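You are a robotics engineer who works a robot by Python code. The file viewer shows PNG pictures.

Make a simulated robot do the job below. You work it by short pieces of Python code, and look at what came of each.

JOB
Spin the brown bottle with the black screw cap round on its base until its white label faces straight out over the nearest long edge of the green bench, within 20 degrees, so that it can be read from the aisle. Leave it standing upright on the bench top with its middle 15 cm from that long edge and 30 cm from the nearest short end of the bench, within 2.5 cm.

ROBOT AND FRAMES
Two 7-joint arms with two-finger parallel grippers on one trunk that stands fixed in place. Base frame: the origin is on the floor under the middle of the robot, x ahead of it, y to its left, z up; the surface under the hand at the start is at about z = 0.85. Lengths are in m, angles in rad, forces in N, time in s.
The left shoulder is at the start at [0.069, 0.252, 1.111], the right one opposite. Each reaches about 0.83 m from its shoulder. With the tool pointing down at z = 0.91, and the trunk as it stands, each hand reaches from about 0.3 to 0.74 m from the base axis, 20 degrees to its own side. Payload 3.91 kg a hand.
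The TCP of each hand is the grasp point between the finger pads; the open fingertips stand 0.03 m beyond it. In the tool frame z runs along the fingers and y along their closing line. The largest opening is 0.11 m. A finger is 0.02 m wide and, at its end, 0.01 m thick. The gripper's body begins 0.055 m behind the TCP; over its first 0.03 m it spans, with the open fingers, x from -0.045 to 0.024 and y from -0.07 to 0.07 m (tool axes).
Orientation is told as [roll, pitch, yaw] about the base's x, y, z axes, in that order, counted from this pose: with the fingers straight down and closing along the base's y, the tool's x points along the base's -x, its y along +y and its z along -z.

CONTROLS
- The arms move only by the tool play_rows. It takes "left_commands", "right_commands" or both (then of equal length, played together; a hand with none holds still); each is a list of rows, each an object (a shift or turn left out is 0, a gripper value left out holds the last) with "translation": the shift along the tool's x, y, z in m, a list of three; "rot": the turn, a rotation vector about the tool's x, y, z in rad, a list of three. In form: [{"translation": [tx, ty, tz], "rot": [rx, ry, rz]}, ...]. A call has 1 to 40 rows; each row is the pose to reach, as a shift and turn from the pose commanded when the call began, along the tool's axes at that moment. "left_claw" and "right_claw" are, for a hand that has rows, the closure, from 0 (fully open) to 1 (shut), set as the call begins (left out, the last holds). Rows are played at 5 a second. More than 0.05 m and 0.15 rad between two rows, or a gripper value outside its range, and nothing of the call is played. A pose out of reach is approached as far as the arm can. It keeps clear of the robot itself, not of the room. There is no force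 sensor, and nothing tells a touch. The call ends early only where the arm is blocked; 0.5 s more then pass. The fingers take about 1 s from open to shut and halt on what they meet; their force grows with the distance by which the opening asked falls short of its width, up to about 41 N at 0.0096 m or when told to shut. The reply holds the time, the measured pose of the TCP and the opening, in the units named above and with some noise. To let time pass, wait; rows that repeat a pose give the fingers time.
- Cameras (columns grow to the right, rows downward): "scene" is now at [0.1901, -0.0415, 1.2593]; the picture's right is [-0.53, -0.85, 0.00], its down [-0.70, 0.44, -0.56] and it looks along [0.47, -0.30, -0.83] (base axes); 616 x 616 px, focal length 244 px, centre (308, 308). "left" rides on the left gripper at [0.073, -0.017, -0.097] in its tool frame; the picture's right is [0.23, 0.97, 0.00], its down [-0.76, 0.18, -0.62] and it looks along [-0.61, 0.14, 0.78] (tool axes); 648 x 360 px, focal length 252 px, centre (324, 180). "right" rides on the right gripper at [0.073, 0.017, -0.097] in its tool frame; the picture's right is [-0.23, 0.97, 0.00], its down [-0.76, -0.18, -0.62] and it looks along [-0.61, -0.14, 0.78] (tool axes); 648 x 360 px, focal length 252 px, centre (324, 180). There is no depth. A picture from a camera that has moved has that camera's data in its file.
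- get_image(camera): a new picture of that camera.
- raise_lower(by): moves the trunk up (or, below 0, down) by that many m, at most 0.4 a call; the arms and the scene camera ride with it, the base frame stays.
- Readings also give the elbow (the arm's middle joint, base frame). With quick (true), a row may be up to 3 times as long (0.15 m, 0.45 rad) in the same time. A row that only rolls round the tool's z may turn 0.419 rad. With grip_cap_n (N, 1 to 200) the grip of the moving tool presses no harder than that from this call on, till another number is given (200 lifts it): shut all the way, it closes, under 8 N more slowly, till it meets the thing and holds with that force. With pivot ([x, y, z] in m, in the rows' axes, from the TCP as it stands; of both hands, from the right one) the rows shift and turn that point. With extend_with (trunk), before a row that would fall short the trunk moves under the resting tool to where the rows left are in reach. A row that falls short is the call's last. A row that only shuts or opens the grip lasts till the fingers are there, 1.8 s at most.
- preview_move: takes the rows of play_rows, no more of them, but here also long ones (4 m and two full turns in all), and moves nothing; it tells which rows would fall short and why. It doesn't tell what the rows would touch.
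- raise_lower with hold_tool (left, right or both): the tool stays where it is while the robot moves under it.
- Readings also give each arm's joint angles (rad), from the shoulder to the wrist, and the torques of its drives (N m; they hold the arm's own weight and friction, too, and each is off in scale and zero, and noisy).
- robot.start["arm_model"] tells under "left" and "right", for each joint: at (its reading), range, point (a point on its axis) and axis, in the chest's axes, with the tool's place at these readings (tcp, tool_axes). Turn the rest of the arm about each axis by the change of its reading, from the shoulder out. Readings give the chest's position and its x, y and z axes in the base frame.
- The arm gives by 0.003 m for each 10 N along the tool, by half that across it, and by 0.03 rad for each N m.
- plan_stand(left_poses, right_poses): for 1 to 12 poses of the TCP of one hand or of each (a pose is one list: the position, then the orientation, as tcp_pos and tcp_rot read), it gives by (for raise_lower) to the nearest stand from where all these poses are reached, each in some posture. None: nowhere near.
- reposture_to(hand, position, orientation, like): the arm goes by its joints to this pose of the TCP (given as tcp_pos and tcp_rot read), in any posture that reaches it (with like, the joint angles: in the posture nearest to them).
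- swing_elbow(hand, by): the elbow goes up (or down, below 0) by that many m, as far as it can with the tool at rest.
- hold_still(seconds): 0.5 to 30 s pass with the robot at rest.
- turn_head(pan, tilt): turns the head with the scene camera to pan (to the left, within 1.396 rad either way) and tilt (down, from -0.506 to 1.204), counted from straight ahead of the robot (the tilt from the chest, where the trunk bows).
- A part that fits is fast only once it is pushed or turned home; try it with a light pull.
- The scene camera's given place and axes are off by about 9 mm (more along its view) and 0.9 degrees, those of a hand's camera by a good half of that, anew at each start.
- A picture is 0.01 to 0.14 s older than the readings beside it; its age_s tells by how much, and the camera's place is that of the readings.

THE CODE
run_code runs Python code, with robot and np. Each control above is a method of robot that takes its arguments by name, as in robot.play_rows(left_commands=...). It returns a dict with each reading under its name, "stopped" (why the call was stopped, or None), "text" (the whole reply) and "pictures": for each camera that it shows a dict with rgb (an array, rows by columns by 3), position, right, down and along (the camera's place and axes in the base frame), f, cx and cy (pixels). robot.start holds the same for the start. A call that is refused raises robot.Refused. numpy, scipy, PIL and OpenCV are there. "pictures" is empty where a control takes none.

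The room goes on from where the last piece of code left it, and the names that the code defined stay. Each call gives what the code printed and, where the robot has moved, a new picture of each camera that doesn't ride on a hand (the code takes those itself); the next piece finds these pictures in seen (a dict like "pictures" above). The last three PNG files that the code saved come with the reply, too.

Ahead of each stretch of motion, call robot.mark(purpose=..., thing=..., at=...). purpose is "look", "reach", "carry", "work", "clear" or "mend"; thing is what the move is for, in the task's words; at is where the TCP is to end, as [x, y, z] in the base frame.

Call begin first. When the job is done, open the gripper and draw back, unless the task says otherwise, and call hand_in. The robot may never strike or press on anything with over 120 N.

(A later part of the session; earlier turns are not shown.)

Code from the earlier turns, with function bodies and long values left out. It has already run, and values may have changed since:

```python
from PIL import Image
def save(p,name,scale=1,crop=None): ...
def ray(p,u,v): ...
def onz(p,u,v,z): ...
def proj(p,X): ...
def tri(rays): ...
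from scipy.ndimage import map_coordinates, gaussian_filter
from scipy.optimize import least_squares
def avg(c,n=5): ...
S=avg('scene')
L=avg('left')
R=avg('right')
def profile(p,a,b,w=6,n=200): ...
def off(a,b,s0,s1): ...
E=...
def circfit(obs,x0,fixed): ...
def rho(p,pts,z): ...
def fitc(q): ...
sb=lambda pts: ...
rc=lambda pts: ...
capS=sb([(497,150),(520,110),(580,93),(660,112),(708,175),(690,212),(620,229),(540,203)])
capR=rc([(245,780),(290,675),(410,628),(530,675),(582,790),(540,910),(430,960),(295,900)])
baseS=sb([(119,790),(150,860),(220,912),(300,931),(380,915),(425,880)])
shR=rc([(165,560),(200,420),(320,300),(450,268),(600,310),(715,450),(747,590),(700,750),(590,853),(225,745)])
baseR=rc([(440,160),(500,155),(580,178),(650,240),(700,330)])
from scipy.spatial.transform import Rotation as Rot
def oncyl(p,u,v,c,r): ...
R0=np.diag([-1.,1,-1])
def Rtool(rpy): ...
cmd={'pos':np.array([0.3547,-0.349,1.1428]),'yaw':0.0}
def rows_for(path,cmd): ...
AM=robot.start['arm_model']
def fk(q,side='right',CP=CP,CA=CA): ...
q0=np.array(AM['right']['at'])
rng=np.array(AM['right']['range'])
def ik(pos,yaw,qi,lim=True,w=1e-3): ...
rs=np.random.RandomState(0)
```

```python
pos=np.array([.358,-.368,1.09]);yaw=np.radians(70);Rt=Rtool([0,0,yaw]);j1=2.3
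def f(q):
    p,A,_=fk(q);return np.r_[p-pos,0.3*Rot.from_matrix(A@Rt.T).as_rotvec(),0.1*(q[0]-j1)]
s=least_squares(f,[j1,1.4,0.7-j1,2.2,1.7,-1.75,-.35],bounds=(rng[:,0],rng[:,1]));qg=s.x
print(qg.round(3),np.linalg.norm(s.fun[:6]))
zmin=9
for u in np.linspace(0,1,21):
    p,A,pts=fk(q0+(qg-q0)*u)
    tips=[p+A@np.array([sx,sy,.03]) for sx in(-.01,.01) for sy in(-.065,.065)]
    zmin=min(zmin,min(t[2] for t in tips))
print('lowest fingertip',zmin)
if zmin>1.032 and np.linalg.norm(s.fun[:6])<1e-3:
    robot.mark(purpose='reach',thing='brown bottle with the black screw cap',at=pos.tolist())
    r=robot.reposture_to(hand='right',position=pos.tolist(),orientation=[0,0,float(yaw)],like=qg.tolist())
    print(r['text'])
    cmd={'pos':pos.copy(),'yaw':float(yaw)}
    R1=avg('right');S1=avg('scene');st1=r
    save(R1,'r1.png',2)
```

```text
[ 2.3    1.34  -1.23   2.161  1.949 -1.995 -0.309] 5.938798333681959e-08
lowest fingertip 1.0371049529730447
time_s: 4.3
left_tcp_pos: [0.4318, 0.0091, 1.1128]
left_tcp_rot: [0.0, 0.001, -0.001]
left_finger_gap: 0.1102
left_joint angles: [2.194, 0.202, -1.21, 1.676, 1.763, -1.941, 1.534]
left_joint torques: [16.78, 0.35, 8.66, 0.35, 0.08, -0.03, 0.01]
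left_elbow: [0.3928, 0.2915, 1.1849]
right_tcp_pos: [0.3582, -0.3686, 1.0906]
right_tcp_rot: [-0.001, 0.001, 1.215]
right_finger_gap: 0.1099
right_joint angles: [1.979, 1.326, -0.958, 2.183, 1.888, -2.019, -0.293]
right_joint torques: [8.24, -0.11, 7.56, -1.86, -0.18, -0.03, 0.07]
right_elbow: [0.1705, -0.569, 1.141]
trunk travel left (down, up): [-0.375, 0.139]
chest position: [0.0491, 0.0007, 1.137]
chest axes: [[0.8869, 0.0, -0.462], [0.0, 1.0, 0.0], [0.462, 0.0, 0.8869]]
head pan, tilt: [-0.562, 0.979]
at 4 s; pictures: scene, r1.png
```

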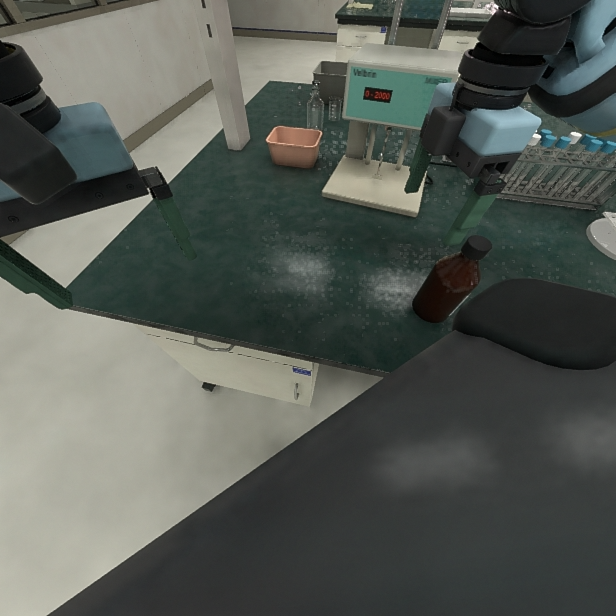

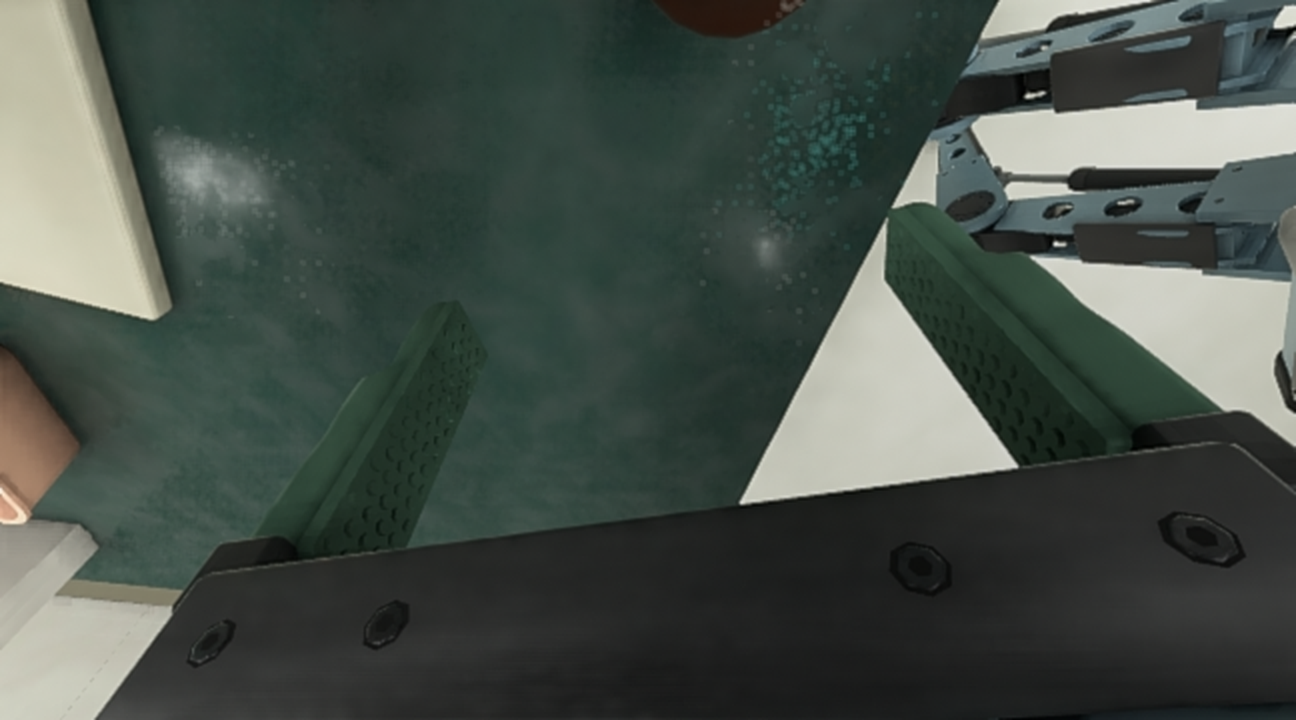

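```python
S1=avg('scene');R1=avg('right');L1=avg('left')
q=dict(S1);q['rgb']=255*(S1['rgb']/255)**0.6
save(q,'sb1.png',9,(400,225,510,335))
save(S1,'s1.png',2)
save(R1,'r1c.png',8,(310,0,430,50))
print({k:v for k,v in S1.items() if k!='rgb'})
print({k:v for k,v in R1.items() if k!='rgb'})
```

```text
{'position': array([ 0.1837, -0.0415,  1.2785]), 'right': array([-5.322e-01, -8.466e-01,  1.000e-04]), 'down': array([-0.7028,  0.4418, -0.5576]), 'along': array([ 0.472 , -0.2969, -0.8301]), 'f': 244.3, 'cx': 308.0, 'cy': 308.0, 'age_s': 0.037}
{'position': array([ 0.3181, -0.4304,  1.1851]), 'right': array([-8.344e-01,  5.512e-01, -1.000e-04]), 'down': array([0.4303, 0.6516, 0.6248]), 'along': array([ 0.3444,  0.5212, -0.7808]), 'f': 252.1, 'cx': 324.0, 'cy': 180.0, 'age_s': 0.052}
at 4 s; pictures: sb1.png, s1.png, r1c.png
```

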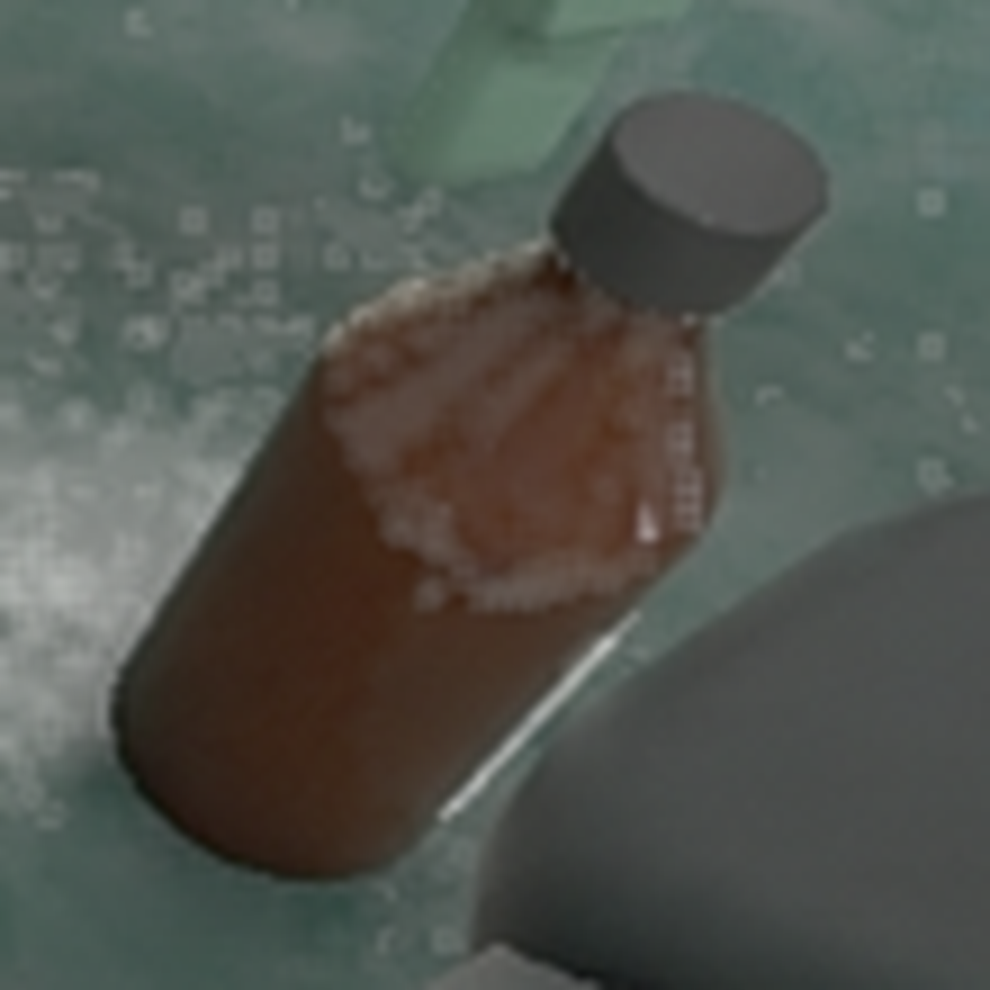

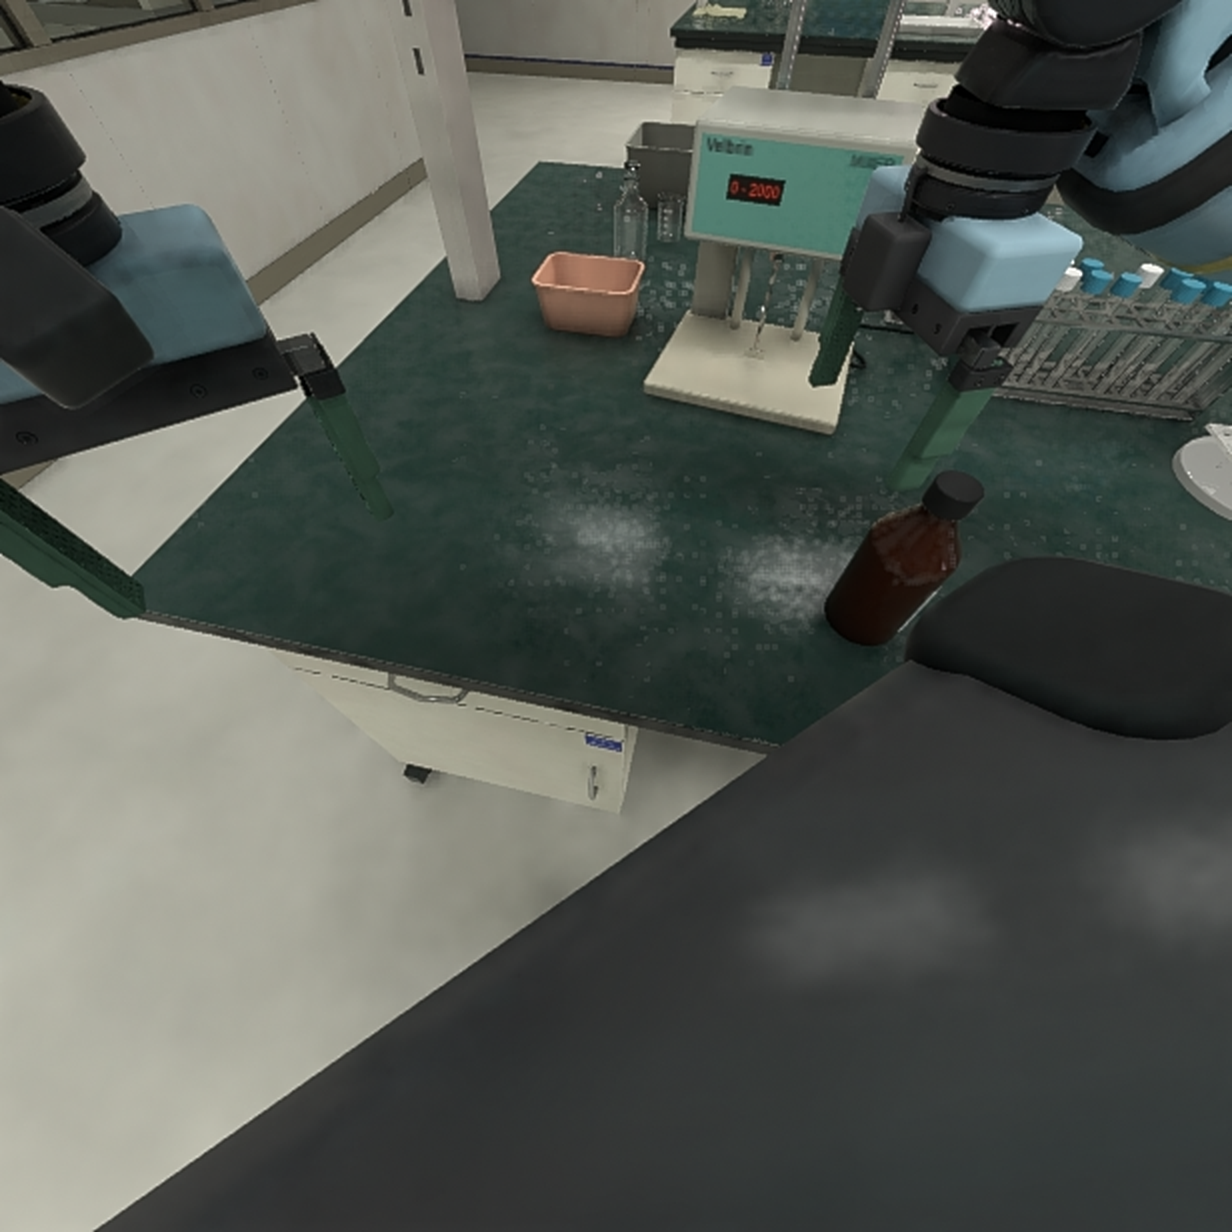

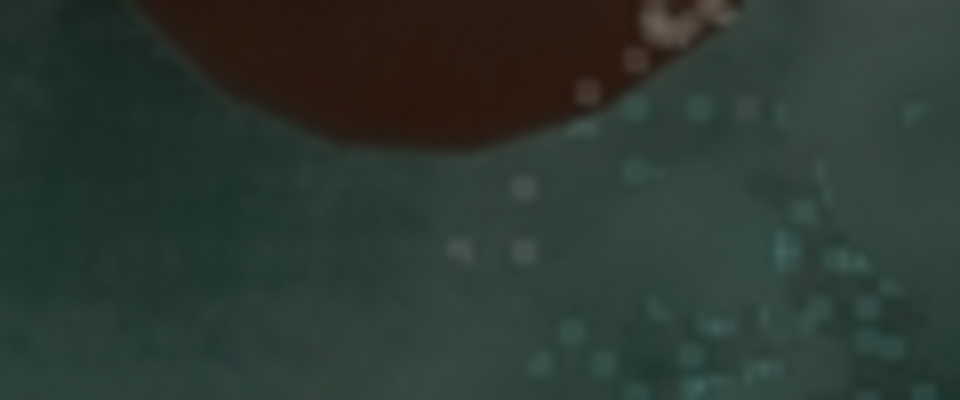

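```python
sb1=lambda pts:[(400+u/9,225+v/9) for u,v in pts]
capS1=sb1([(612,140),(630,104),(685,91),(770,112),(828,185),(805,222),(745,235),(655,205)])
baseS1=sb1([(111,712),(135,780),(215,850),(310,882),(385,868)])
shR1=[(310+u/8,v/8) for u,v in [(130,5),(225,98),(335,145),(475,152),(600,112),(745,12)]]
for z in [1.02,1.0235,1.03]: print('cap',z,fitc(rho(S1,capS1,z)))
for z in [.8425,.85]: print('base',z,fitc(rho(S1,baseS1,z)))
for z in [.95,.955,.96]: print('sh',z,fitc(rho(R1,shR1,z)))
for uv in sb1([(440,818),(520,725),(612,632)]): print('S',oncyl(S1,*uv,(0.303,-0.413),0.0372))
print(onz(R1,998/2,0,.85),onz(R1,740/2,503/2,.85))
print('stirrer',tri([ray(R,640/2,478/2),ray(R1,158/2,319/2)]))
save(R1,'a.png',10,(50,130,110,175));save(R,'b.png',10,(290,215,350,265));save(L,'c.png',10,(0,145,50,200))
```

```text
cap 1.02 (array([ 0.2918, -0.4248,  0.018 ]), np.float64(0.0008))
cap 1.0235 (array([ 0.2904, -0.4196,  0.0178]), np.float64(0.0008))
cap 1.03 (array([ 0.2877, -0.4099,  0.0173]), np.float64(0.0008))
base 0.8425 (array([ 0.2923, -0.4225,  0.0387]), np.float64(0.0006))
base 0.85 (array([ 0.2905, -0.416 ,  0.038 ]), np.float64(0.0006))
sh 0.95 (array([ 0.283 , -0.4272,  0.0421]), np.float64(0.0003))
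sh 0.955 (array([ 0.2838, -0.4272,  0.0412]), np.float64(0.0003))
sh 0.96 (array([ 0.2845, -0.4273,  0.0403]), np.float64(0.0002))
S (np.float64(190.46483250112453), np.float64(0.8598480754320115), np.False_)
S (np.float64(190.54730878022542), np.float64(0.8960785677398404), np.False_)
S (np.float64(190.38149079940223), np.float64(0.9299507041947384), np.False_)
[ 0.17006077 -0.31061887  0.85      ] [0.49252449 0.01737851 0.85      ]
stirrer (array([ 0.78005921, -0.45747951,  0.83864638]), [np.float64(0.0029959225266814812), np.float64(0.0029959225266813954)])
at 4 s; pictures: a.png, b.png, c.png
```

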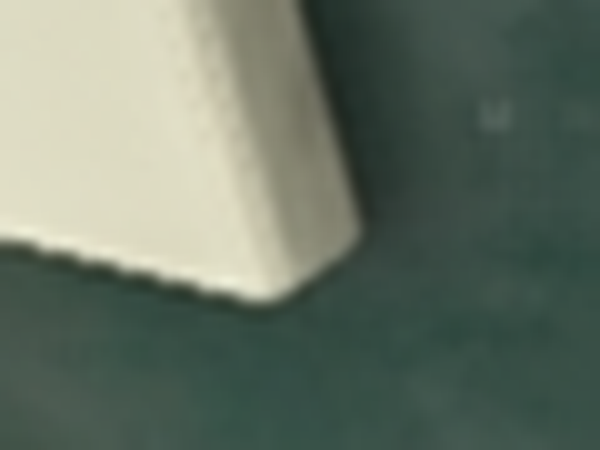

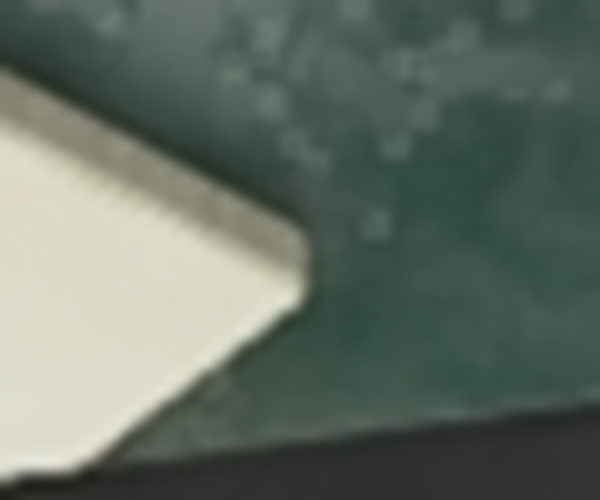

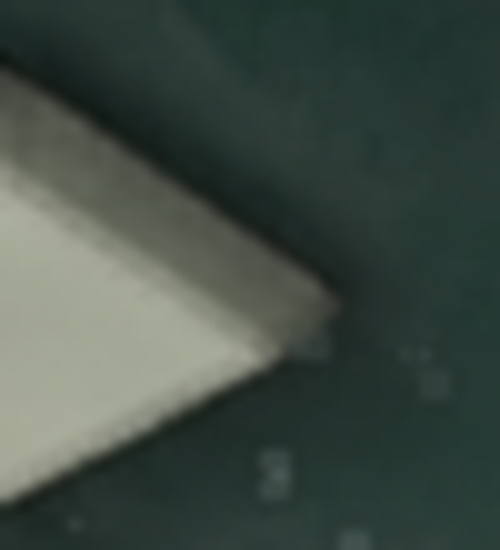

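```python
def ease(n): 
    u=np.arange(1,n+1)/n; return u*u*(3-2*u)
B=np.array([.290,-.422])
a=np.radians(70)
def approach(B,zend,n=8):
    out=[]
    for s in ease(n):
        h=1-(1-s)**1.6
        xy=cmd['pos'][:2]+(B-cmd['pos'][:2])*h
        z=cmd['pos'][2]+(zend-cmd['pos'][2])*s**1.6
        out.append(((xy[0],xy[1],z),a))
    return out
b=np.radians(-45)
path=approach(B,1.055)+[((*B,.975),a),((*B,.975),(a+b)/2),((*B,.975),b),((.33,-.39,.995),b),((.43,-.31,.995),b),((.51,-.22,.995),b),((.57,-.14,.995),b),((.622,-.07,.995),b),((.622,-.07,.975),b),((.622,-.07,1.09),b)]
r=robot.preview_move(right_commands=rows_for(path,cmd));print(r['text'])
for p,y in path[:8]:print(np.round(p,3))
CP1=np.array(st1['chest position']);CA1=np.array(st1['chest axes']).T
for z in [1.08,1.055,.975]:
  for j1 in [1.8,2.0,2.3,2.6]:
    pos=np.array([*B,z]);Rt=Rtool([0,0,a])
    def f(q):
        p,A,_=fk(q,CP=CP1,CA=CA1);return np.r_[p-pos,0.3*Rot.from_matrix(A@Rt.T).as_rotvec(),0.01*(q[0]-j1)]
    s=least_squares(f,[j1,1.4,0.7-j1,2.2,1.7,-1.75,-.35],bounds=(rng[:,0],rng[:,1]));q=s.x
    print(z,q.round(2),np.linalg.norm(s.fun[:6]).round(4),fk(q,CP=CP1,CA=CA1)[2][3].round(3))
```

```text
every row is in reach
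[ 0.353 -0.372  1.09 ]
[ 0.342 -0.381  1.088]
[ 0.327 -0.393  1.084]
[ 0.312 -0.404  1.078]
[ 0.301 -0.413  1.071]
[ 0.293 -0.419  1.063]
[ 0.29  -0.422  1.057]
[ 0.29  -0.422  1.055]
1.08 [ 1.8   1.69 -0.8   2.31  1.96 -1.93 -0.52] 0.0 [ 0.055 -0.584  1.152]
1.08 [ 2.    1.67 -0.99  2.31  1.95 -1.95 -0.51] 0.0 [ 0.06  -0.585  1.145]
1.08 [ 2.3   1.66 -1.27  2.31  1.95 -1.98 -0.49] 0.0 [ 0.065 -0.585  1.137]
1.08 [ 2.57  1.65 -1.53  2.31  1.94 -2.01 -0.48] 0.0001 [ 0.068 -0.585  1.13 ]
1.055 [ 1.8   1.73 -0.9   2.34  1.91 -1.84 -0.54] 0.0 [ 0.044 -0.584  1.153]
1.055 [ 2.    1.71 -1.08  2.34  1.9  -1.88 -0.53] 0.0 [ 0.048 -0.585  1.143]
1.055 [ 2.3   1.69 -1.35  2.34  1.89 -1.92 -0.52] 0.0 [ 0.054 -0.585  1.131]
1.055 [ 2.6   1.69 -1.63  2.34  1.88 -1.96 -0.5 ] 0.0 [ 0.059 -0.585  1.121]
0.975 [ 1.8   1.79 -1.2   2.42  1.7  -1.61 -0.58] 0.0 [ 0.027 -0.582  1.149]
0.975 [ 2.    1.78 -1.38  2.42  1.68 -1.66 -0.57] 0.0 [ 0.028 -0.583  1.136]
0.975 [ 2.3   1.77 -1.64  2.42  1.67 -1.72 -0.57] 0.0 [ 0.031 -0.583  1.117]
0.975 [ 2.6   1.78 -1.91  2.42  1.65 -1.79 -0.56] 0.0 [ 0.035 -0.582  1.097]
at 4 s; pictures: scene
```

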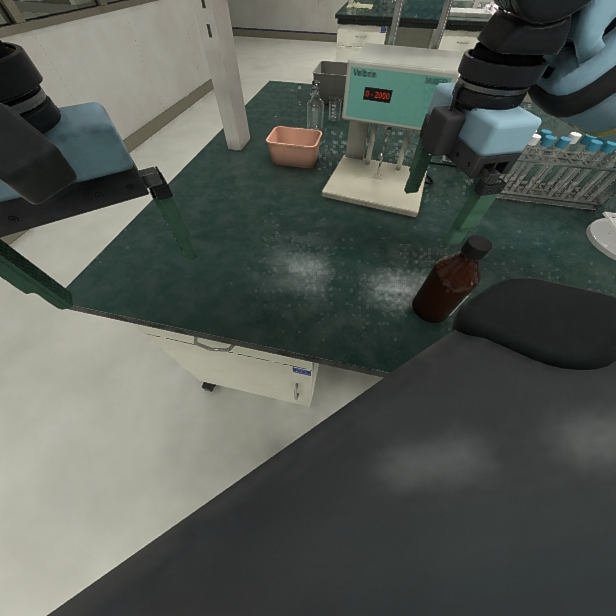

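```python
def play(path,**kw):
    r=robot.play_rows(right_commands=rows_for(path,cmd),**kw)
    cmd['pos']=np.array(path[-1][0],float);cmd['yaw']=float(path[-1][1])
    print('stopped',r['stopped']);print(r['text'])
    return r
robot.mark(purpose='mend',thing='brown bottle with the black screw cap',at=[B[0],B[1],1.06])
st2=play(approach(B,1.06))
R2=avg('right');S2=avg('scene')
save(R2,'r2.png',2)
save(R2,'r2c.png',5,(230,0,420,190))
```

```text
stopped None
time_s: 6.1
left_tcp_pos: [0.4316, 0.0091, 1.1132]
left_tcp_rot: [0.0, 0.001, -0.001]
left_finger_gap: 0.1102
left_joint angles: [2.194, 0.202, -1.208, 1.676, 1.763, -1.941, 1.534]
left_joint torques: [16.58, 0.13, 8.03, 1.12, -0.02, 0.01, 0.0]
left_elbow: [0.3928, 0.2915, 1.1849]
right_tcp_pos: [0.2903, -0.4201, 1.0589]
right_tcp_rot: [-0.003, 0.001, 1.222]
right_finger_gap: 0.1099
right_joint angles: [1.897, 1.705, -0.967, 2.339, 1.909, -1.874, -0.531]
right_joint torques: [3.08, 1.59, 6.96, -2.52, -0.2, -0.04, 0.04]
right_elbow: [0.0484, -0.5834, 1.1487]
right joints allow a turn about the tool's z of: [3.491, -2.443]
trunk travel left (down, up): [-0.392, 0.122]
chest position: [0.0488, 0.0007, 1.137]
chest axes: [[0.887, 0.0, -0.4618], [0.0, 1.0, 0.0], [0.4618, 0.0, 0.887]]
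head pan, tilt: [-0.562, 0.979]
at 6 s; pictures: scene, r2.png, r2c.png
```

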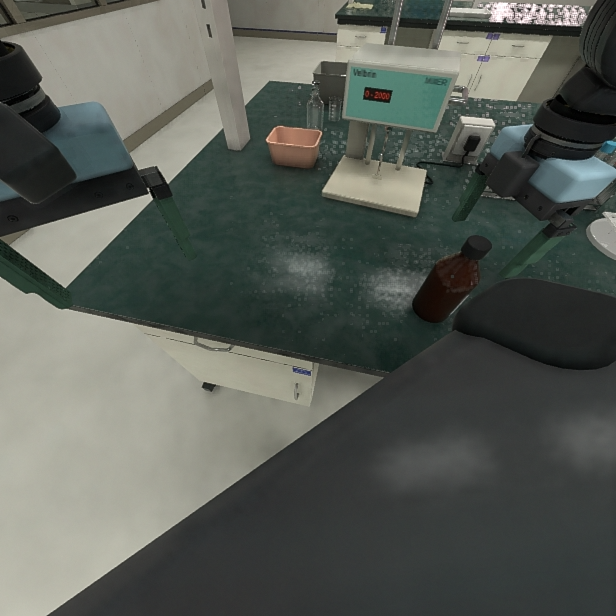

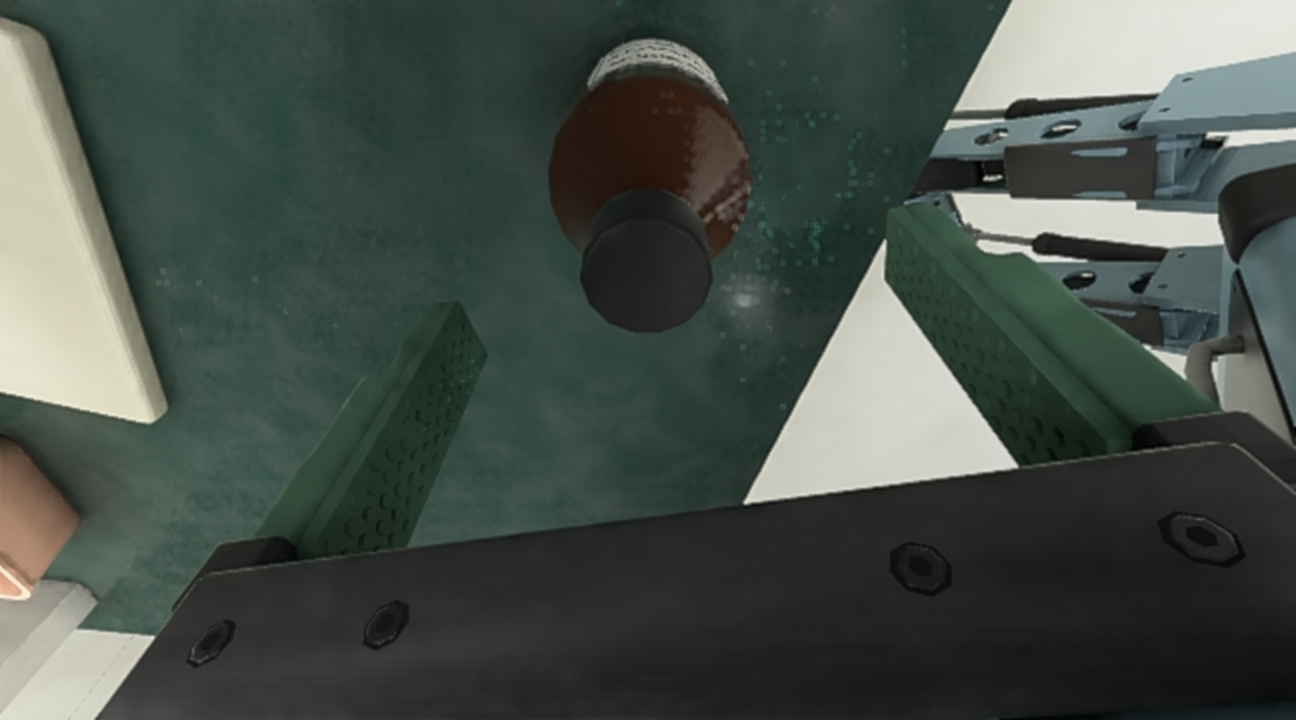

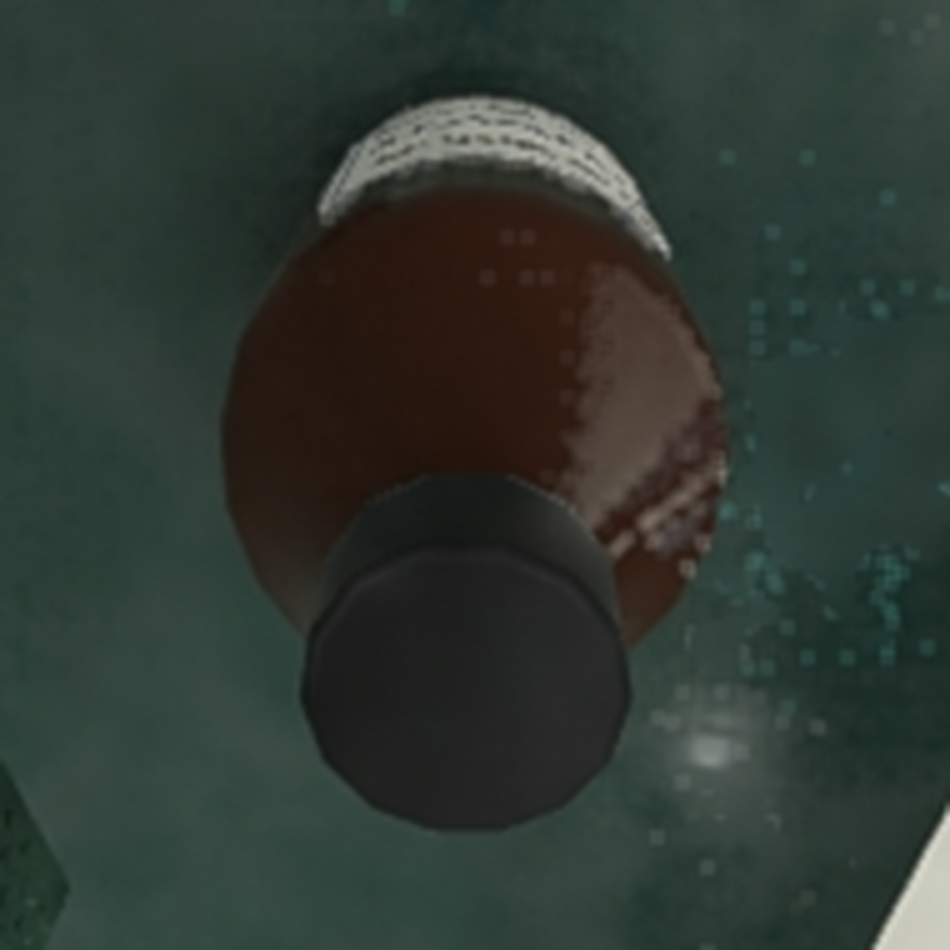

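```python
rc2=lambda pts:[(230+u/5,v/5) for u,v in pts]
capR2=rc2([(303,690),(320,618),(370,568),(470,549),(565,570),(612,620),(630,695),(612,760),(565,806),(470,831),(378,808),(325,758)])
shR2=rc2([(221,440),(238,345),(290,262),(380,205),(480,188),(580,210),(665,275),(715,370),(729,450),(715,550),(680,612),(232,530),(272,605)])
for z in [1.015,1.02,1.025,1.03]: print('cap',z,fitc(rho(R2,capR2,z)),fitc(rho(R,capR,z))[0][2],fitc(rho(S2,capS1,z))[0])
for z in [.945,.95,.955,.96]: print('sh',z,fitc(rho(R2,shR2,z)),fitc(rho(R,shR,z))[0][2],fitc(rho(R1,shR1,z))[0])
tp=np.array(st2['right_tcp_pos']);tA=Rtool(st2['right_tcp_rot'])
for loc,uv in [((.01,-.055,.03),(458,302)),((-.01,-.055,.03),(487,354)),((.01,.055,.03),(888,208)),((-.01,.055,.03),(885,277))]:
    o,d=ray(R2,uv[0]/2,uv[1]/2);o=tA.T@(o-tp);d=tA.T@d
    print(loc,(2*proj(R2,tp+tA@np.array(loc))).round(1),uv,(o+d*(.03-o[2])/d[2]).round(4))
print(tA.T@(R2['position']-tp))
q=dict(R2);q['rgb']=255*(R2['rgb']/255)**0.7
save(q,'a.png',12,(280,10,380,70))
save(q,'b.png',10,(195,135,265,200));save(q,'c.png',10,(425,90,495,155))
```

```text
cap 1.015 (array([ 0.2946, -0.4168,  0.0208]), np.float64(0.0007)) 0.0191 [ 0.2937 -0.4322  0.0184]
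cap 1.02 (array([ 0.293 , -0.4192,  0.02  ]), np.float64(0.0007)) 0.0187 [ 0.2916 -0.4248  0.018 ]
cap 1.025 (array([ 0.2914, -0.4216,  0.0193]), np.float64(0.0007)) 0.0183 [ 0.2895 -0.4174  0.0177]
cap 1.03 (array([ 0.2899, -0.4239,  0.0186]), np.float64(0.0007)) 0.0178 [ 0.2874 -0.41    0.0173]
sh 0.945 (array([ 0.2922, -0.4183,  0.0434]), np.float64(0.001)) 0.0406 [ 0.2823 -0.4271  0.043 ]
sh 0.95 (array([ 0.2912, -0.4198,  0.0423]), np.float64(0.001)) 0.0399 [ 0.283  -0.4272  0.0421]
sh 0.955 (array([ 0.2902, -0.4214,  0.0413]), np.float64(0.0009)) 0.0392 [ 0.2838 -0.4272  0.0412]
sh 0.96 (array([ 0.2892, -0.4229,  0.0403]), np.float64(0.0009)) 0.0385 [ 0.2845 -0.4273  0.0403]
(0.01, -0.055, 0.03) [462.2 296.8] (458, 302) [ 0.0087 -0.057   0.03  ]
(-0.01, -0.055, 0.03) [490.7 349.5] (487, 354) [-0.0114 -0.0569  0.03  ]
(0.01, 0.055, 0.03) [848.2 214.3] (888, 208) [0.0094 0.0651 0.03  ]
(-0.01, 0.055, 0.03) [847.2 279.6] (885, 277) [-0.0116  0.0655  0.03  ]
[ 0.0734699   0.01537531 -0.09727314]
at 6 s; pictures: a.png, b.png, c.png
```

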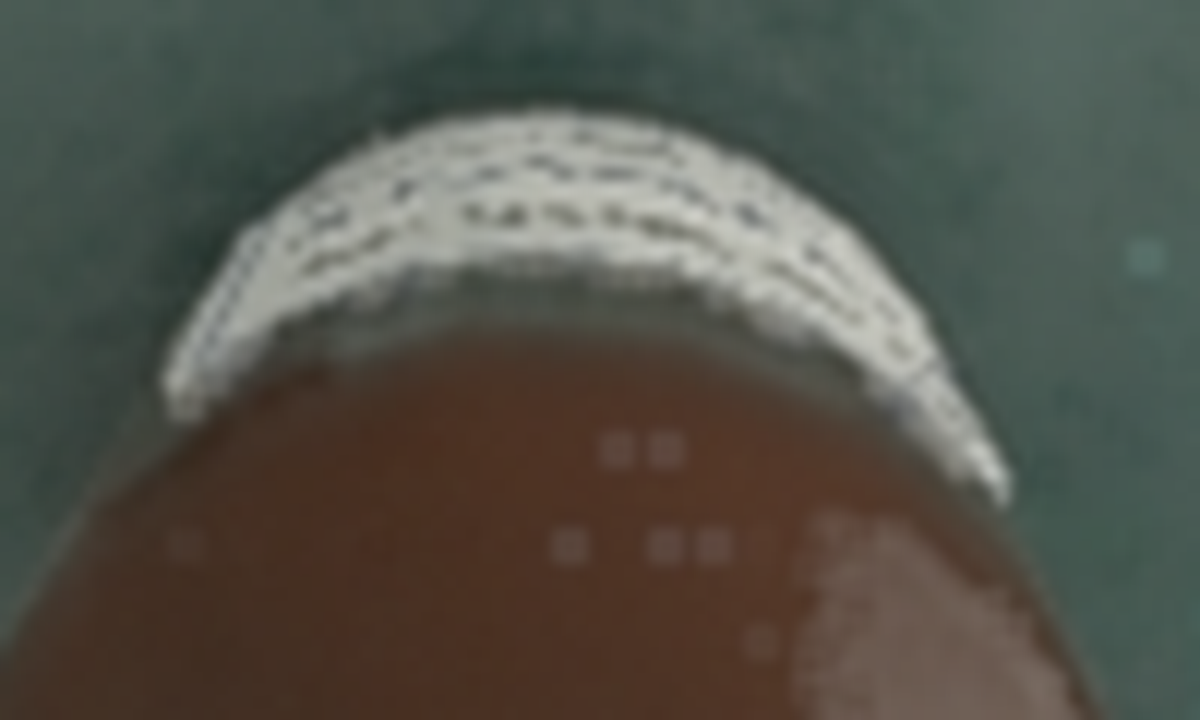

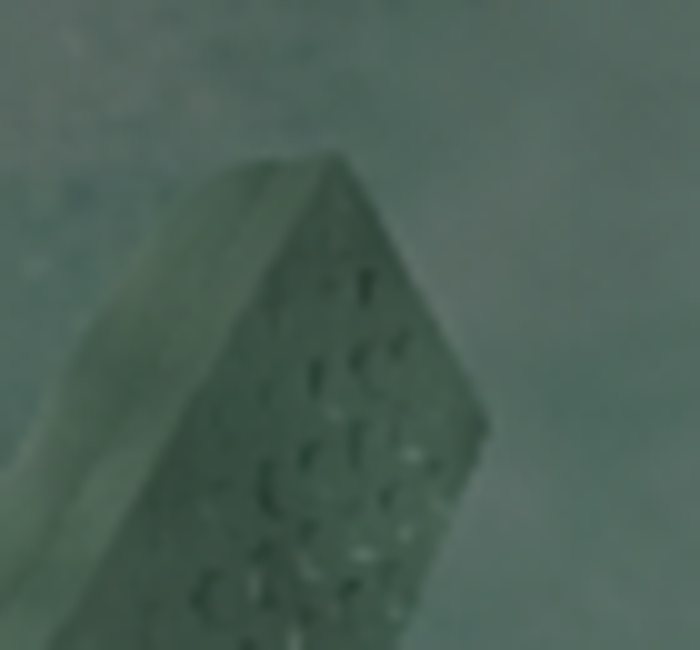

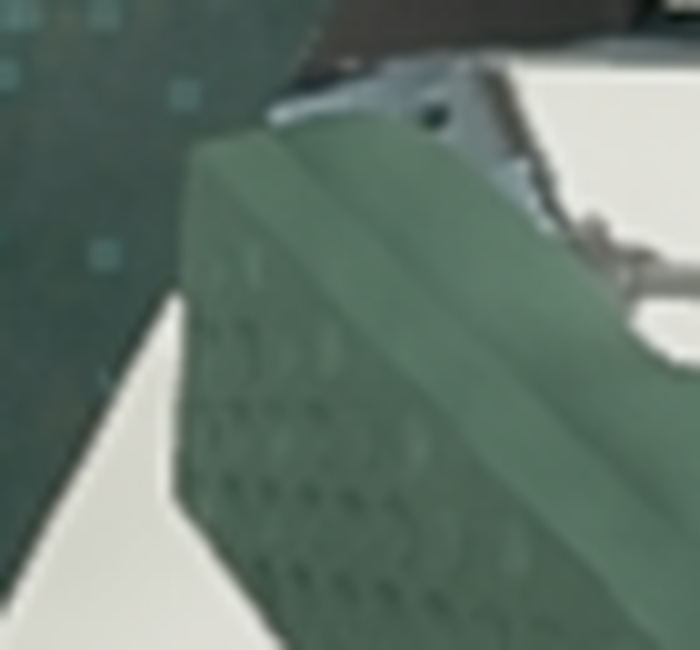

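```python
L2=avg('left');R2=avg('right');S2=avg('scene')
st2=robot.get_image(camera='right');print(st2['text'])
def g(p,gam=.6):
    q=dict(p);q['rgb']=255*(np.clip(p['rgb'],0,255)/255)**gam;return q
def tile(items,name,sc=10,w=50):
    ims=[]
    for p,(u,v) in items:
        im=Image.fromarray(g(p)['rgb'].astype(np.uint8)).crop((u,v,u+w,v+w)).resize((w*sc,w*sc),Image.BICUBIC);ims.append(np.array(im))
    while len(ims)%3: ims.append(np.zeros_like(ims[0]))
    Image.fromarray(np.vstack([np.hstack(ims[i:i+3]) for i in range(0,len(ims),3)])).save(name)
tile([(L2,(195,90)),(L2,(390,135)),(S2,(160,220)),(S2,(35,270)),(S2,(440,185)),(S,(390,150))],'a.png')
tile([(S2,(305,170)),(S2,(395,185)),(R2,(50,180)),(R2,(0,0)),(R2,(20,285)),(S2,(215,120))],'b.png')
lp=np.array(st2['left_tcp_pos']);lA=Rtool(st2['left_tcp_rot'])
for loc in [(.01,-.055,.03),(-.01,-.055,.03),(.01,.055,.03),(-.01,.055,.03)]:
    print(loc,'L',proj(L2,lp+lA@np.array(loc)).round(1),'S',proj(S2,lp+lA@np.array(loc)).round(1),'S right',proj(S2,np.array(st2['right_tcp_pos'])+Rtool(st2['right_tcp_rot'])@np.array(loc)).round(1))
```

```text
taken
Traceback (most recent call last):
  File "code14", line 14, in <module>
    lp=np.array(st2['left_tcp_pos']);lA=Rtool(st2['left_tcp_rot'])
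                ~~~^^^^^^^^^^^^^^^^
KeyError: 'left_tcp_pos'
at 6 s; pictures: a.png, b.png
```

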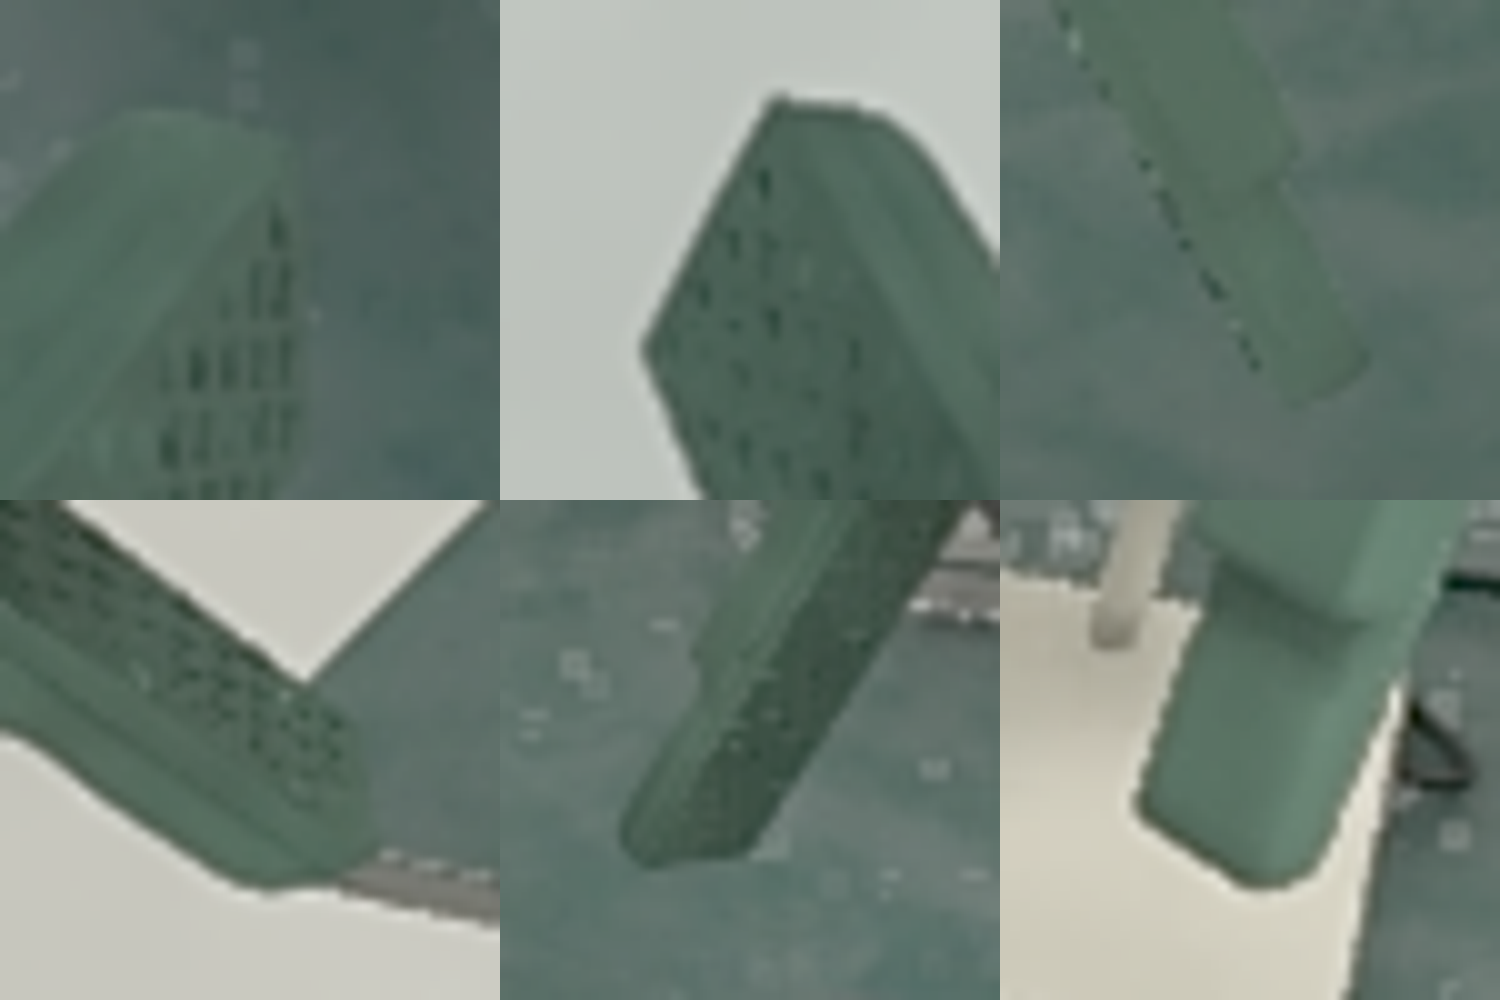

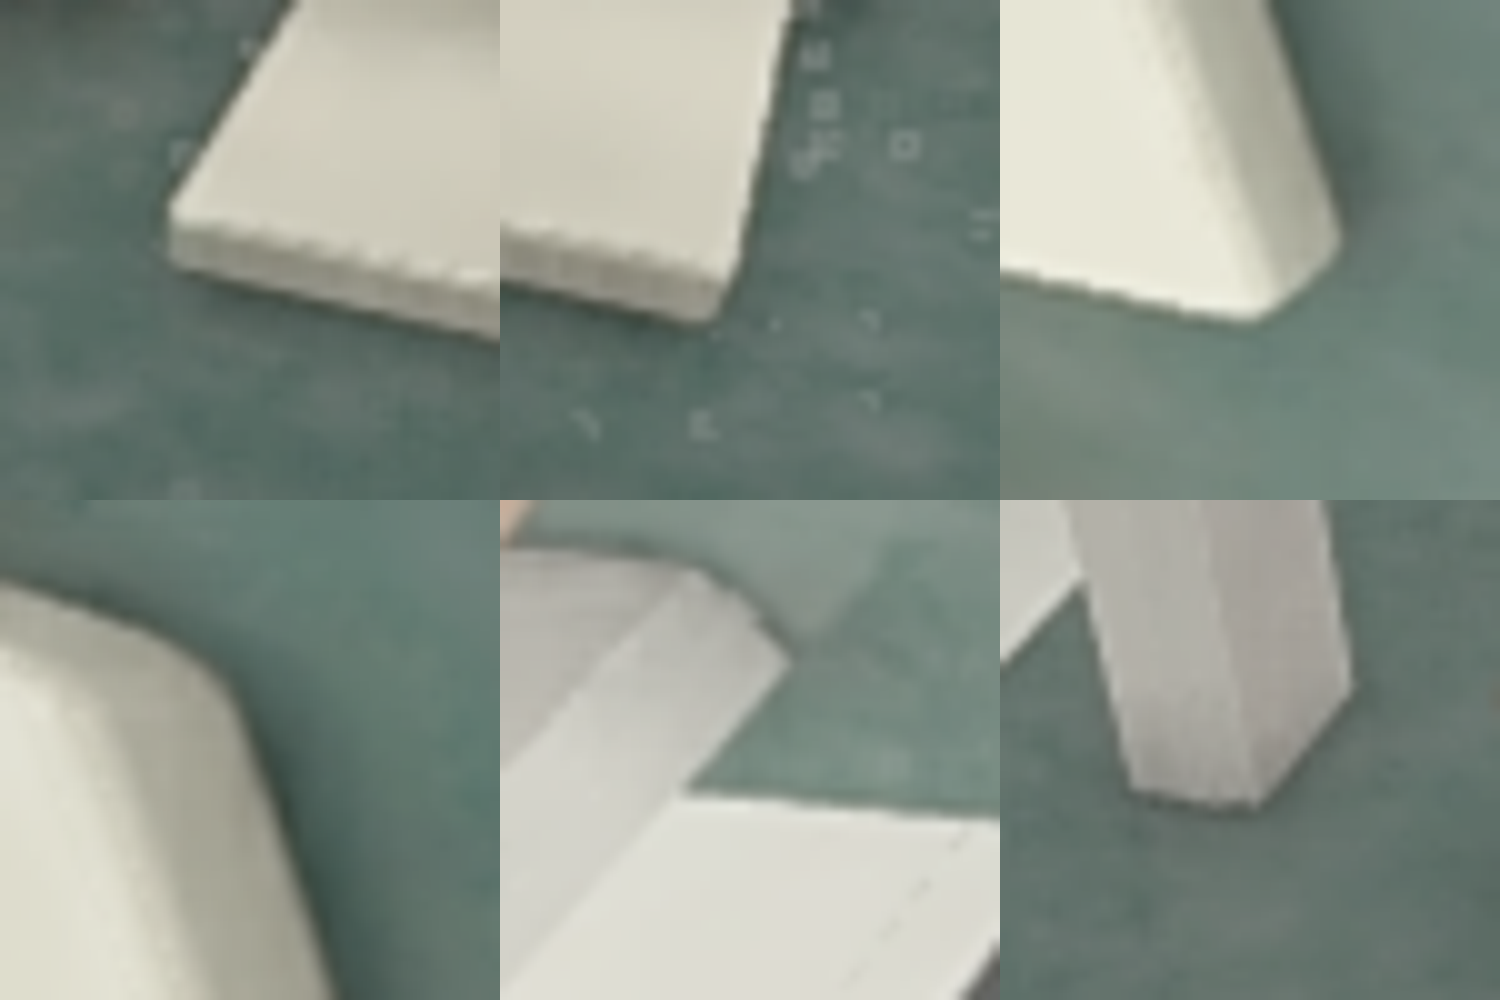

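```python
def edgepts(p,a,b,n=6,w=4):
    a=np.array(a,float);b=np.array(b,float);t=(b-a)/np.linalg.norm(b-a);nn=np.array([-t[1],t[0]]);out=[]
    ss=np.arange(-w,w+.01,.1);gry=p['rgb'].mean(2)
    for u in np.linspace(0,1,n):
        c=a+u*(b-a)
        pr=np.mean([map_coordinates(gry,[c[1]+k*t[1]+ss*nn[1]-.5,c[0]+k*t[0]+ss*nn[0]-.5],order=1) for k in np.arange(-3,3.1,.5)],0)
        mid=(pr[:8].mean()+pr[-8:].mean())/2
        out.append(tuple(c+ss[np.argmin(np.abs(pr-mid))]*nn))
    return out
views={'S':(S,'s'),'S2':(S2,'s'),'L':(L,'l'),'L2':(L2,'l'),'R':(R,'r'),'R1':(R1,'r'),'R2':(R2,'r')}
for k in ['L','L2','R2']: print(k,views[k][0]['position'])
LONG={'S':list(E['S_long'][1:]),'L':list(E['L_long'][1:])+[(397.1,226.25)],'R':list(E['R_long'][1:]),
 'R1':edgepts(R1,(437,121),(374,244),2)+edgepts(R1,(496,6),(492,14),1),'R2':edgepts(R2,(438,129),(376,244),2)+edgepts(R2,(502,7),(482,45),2)}
SHORT={'S':list(E['S_short'][1:]),'L':[(397.1,226.25),(385.5,231.0)],'R2':edgepts(R2,(46,315),(70,317),2),'S2':edgepts(S2,(72,282),(130,224),2)+edgepts(S2,(180,172),(218,134),2)}
print(LONG['R1'],LONG['R2'],SHORT['R2'],SHORT['S2'])
PTS={'stL':{'S2':(322,196.2),'R2':(84.2,204.3),'R1':(86.3,153.5),'R':(320.7,238.3),'L':(34.2,175.5)},
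     'stR':{'S2':(416.3,217.3),'R2':(22,17.5)},
     'piR':{'S2':(240.8,150.7),'R2':(39.3,291.7)},'piL':{'S2':(228.3,149),'R2':(49.3,301)}}
TL=(np.array([.4316,.0091,1.1131]),Rtool([0,.001,-.001]));TR2=(np.array([.2903,-.4205,1.0592]),Rtool([-.003,.001,1.222]))
FING=[('R2',TR2,(1,-1),(228.5,150.2),.6),('R2',TR2,(-1,-1),(243.9,177.5),.6),('R2',TR2,(1,1),(444.2,105),.6),('R2',TR2,(-1,1),(442.5,139.5),.6),
      ('L2',TL,(1,-1),(223.8,104.3),.8),('L2',TL,(-1,-1),(225.3,136),2),('L2',TL,(1,1),(417.5,144.5),.6),('L2',TL,(-1,1),(404,170),.6),
      ('S2',TL,(1,1),(72.8,304),1),('S2',TL,(-1,1),(70,291.5),1),('S2',TL,(1,-1),(188.8,261),1),('S2',TR2,(1,-1),(465,220.3),1),('S2',TR2,(-1,-1),(457,220.5),1.5)]
CIRC=[('S','b0','cap',capS),('R','b0','cap',capR),('S','b0','base',baseS),('R','b0','sh',shR),('R','b0','base',baseR),
      ('S2','b1','cap',capS1),('R2','b1','cap',capR2),('S2','b1','base',baseS1),('R2','b1','sh',shR2),('R1','b1','sh',shR1)]
def corr(p,e,dv=np.zeros(6)):
    M=np.array([p['right'],p['down'],p['along']]).T
    U,_,Vt=np.linalg.svd(M);M=U@Vt
    M2=M@Rot.from_rotvec(e[3:]+dv[3:]).as_matrix()
    q=dict(p);q['position']=p['position']+M@(e[:3]+dv[:3]);q['right'],q['down'],q['along']=M2.T;return q
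def solve(extra=None,init_extra={}):
    init=dict(s=np.zeros(6),l=np.zeros(6),r=np.zeros(6),zb=[.85],th=[np.pi/4],C=[.735,.25],fing=[.01,.055,.03],b0=[.358,-.368],b1=[.29,-.422],cap=[1.025,.0178],sh=[.96,.038],rb=[.037],
      stL=[.75,-.45,.85],stR=[.58,-.62,.85],piR=[1.2,-.3,.85],piL=[1.23,-.27,.85])
    init.update(init_extra)
    for k in views: init['v'+k]=np.zeros(6)
    keys=list(init);sz=[len(init[k]) for k in keys];ix=np.cumsum([0]+sz)
    un=lambda x:{k:x[ix[i]:ix[i+1]] for i,k in enumerate(keys)}
    def res(x,rep=False):
        X=un(x);out={}
        cam={k:corr(p,X[c],X['v'+k]) for k,(p,c) in views.items()}
        for c,sp,sr in [('s',.006,.011),('l',.0035,.007),('r',.0035,.007)]: out['pr'+c]=X[c]/np.array([sp,sp,2*sp,sr,sr,sr])
        for k in views: out['pv'+k]=X['v'+k]/np.array([.001]*3+[.0015]*3)
        out['zb']=(X['zb']-.85)/.012
        out['fg']=(X['fing']-[.01,.055,.03])/np.array([.001,.001,.0015])
        th=X['th'][0];tt=np.array([np.cos(th),np.sin(th),0]);nn=np.array([-np.sin(th),np.cos(th),0]);C=np.r_[X['C'],X['zb']]
        for nm,D,dr in [('long',LONG,tt),('short',SHORT,nn)]:
            for k,pts in D.items():
                o=cam[k]['position'];N=np.cross(C-o,dr);N/=np.linalg.norm(N)
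                out[nm+k]=np.array([ray(cam[k],*uv)[1]@N*cam[k]['f']/.5 for uv in pts])
        for nm,D in PTS.items():
            for k,uv in D.items(): out[nm+k]=(proj(cam[k],X[nm])-uv)/(1.5 if nm=='stR' else .8)
            out[nm+'z']=np.array([(X[nm][2]-X['zb'][0]-(.003 if nm[0]=='s' else 0))/(.004 if nm[0]=='s' else .001)])
        w,gp,zt=X['fing']
        for i,(k,T,(sx,sy),uv,sg) in enumerate(FING): out['f%d'%i]=(proj(cam[k],T[0]+T[1]@np.array([sx*w,sy*gp,zt]))-uv)/sg
        for k,bn,part,pts in CIRC:
            z,rr={'cap':X['cap'],'sh':X['sh'],'base':(X['zb'][0]+.003,X['rb'][0])}[part]
            out['c'+k+bn+part]=(np.linalg.norm(rho(cam[k],pts,z)-X[bn],axis=1)-rr)/.0012
        out['rb']=(X['rb']-X['sh'][1]+.0005)/.001
        if extra: extra(X,cam,out)
        return out if rep else np.concatenate([np.ravel(v) for v in out.values()])
    s=least_squares(res,np.concatenate([np.array(init[k],float) for k in keys]),x_scale=.01,loss='soft_l1',f_scale=2)
    X=un(s.x);sd=un(np.sqrt(np.diag(np.linalg.inv(s.jac.T@s.jac))))
    for k in keys:
        if k[0]!='v': print(k,X[k].round(4),'+-',sd[k].round(4))
    print('cost',s.cost,{k:np.abs(v).max().round(1) for k,v in res(s.x,True).items() if np.abs(v).max()>1.8})
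    return X
X=solve()
th=X['th'][0];tt=np.array([np.cos(th),np.sin(th)]);nn=np.array([-np.sin(th),np.cos(th)])
print('goal',X['C']-.3*tt-.15*nn,np.degrees(th))
```

```text
L [ 0.3611 -0.0077  1.209 ]
L2 [ 0.361  -0.0077  1.2089]
R2 [ 0.2505 -0.4837  1.1562]
[(np.float64(437.0), np.float64(121.0)), (np.float64(373.6439826540565), np.float64(243.81764965207773)), (np.float64(496.26832815729995), np.float64(6.134164078649986))] [(np.float64(437.2077973139482), np.float64(128.57289942143294)), (np.float64(375.6479099173103), np.float64(243.81017752063687)), (np.float64(502.442459111191), np.float64(7.232873216416309)), (np.float64(482.0884918222382), np.float64(45.04657464328326))] [(np.float64(46.008304547985375), np.float64(314.9003454241755)), (np.float64(69.98339090402925), np.float64(317.199309151649))] [(np.float64(71.8585786437627), np.float64(281.8585786437627)), (np.float64(129.36360389693212), np.float64(223.36360389693212)), (np.float64(180.0), np.float64(172.0)), (np.float64(217.7171572875254), np.float64(133.7171572875254))]
s [ 0.0059 -0.01    0.0097 -0.0049  0.0048 -0.0016] +- [0.002  0.0014 0.0017 0.0025 0.0037 0.0022]
l [ 0.0012  0.0015 -0.0043 -0.002  -0.0004  0.0055] +- [0.0012 0.0015 0.0019 0.0045 0.0035 0.0026]
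r [-0.0026 -0.0019  0.0114 -0.0004 -0.0104 -0.004 ] +- [0.0009 0.0012 0.0017 0.0025 0.0026 0.0024]
zb [0.8481] +- [0.0019]
th [0.7876] +- [0.0023]
C [0.7348 0.243 ] +- [0.0029 0.0026]
fing [0.0096 0.0558 0.0299] +- [0.0002 0.0005 0.0014]
b0 [ 0.3585 -0.3726] +- [0.001 0.001]
b1 [ 0.294  -0.4246] +- [0.0004 0.0006]
cap [1.0266 0.0174] +- [0.0017 0.0002]
sh [0.9608 0.0375] +- [0.0024 0.0004]
rb [0.0365] +- [0.0005]
stL [ 0.7485 -0.4563  0.8505] +- [0.0028 0.0014 0.0024]
stR [ 0.526  -0.6219  0.8517] +- [0.0037 0.0024 0.0038]
piR [ 1.1488 -0.3677  0.8482] +- [0.0057 0.0024 0.0021]
piL [ 1.1823 -0.3328  0.8481] +- [0.006  0.0024 0.0021]
cost 18.164258479227364 {}
goal [ 0.62946428 -0.0754439 ] 45.128685645288584
at 6 s; pictures: none, as the robot has not moved
```

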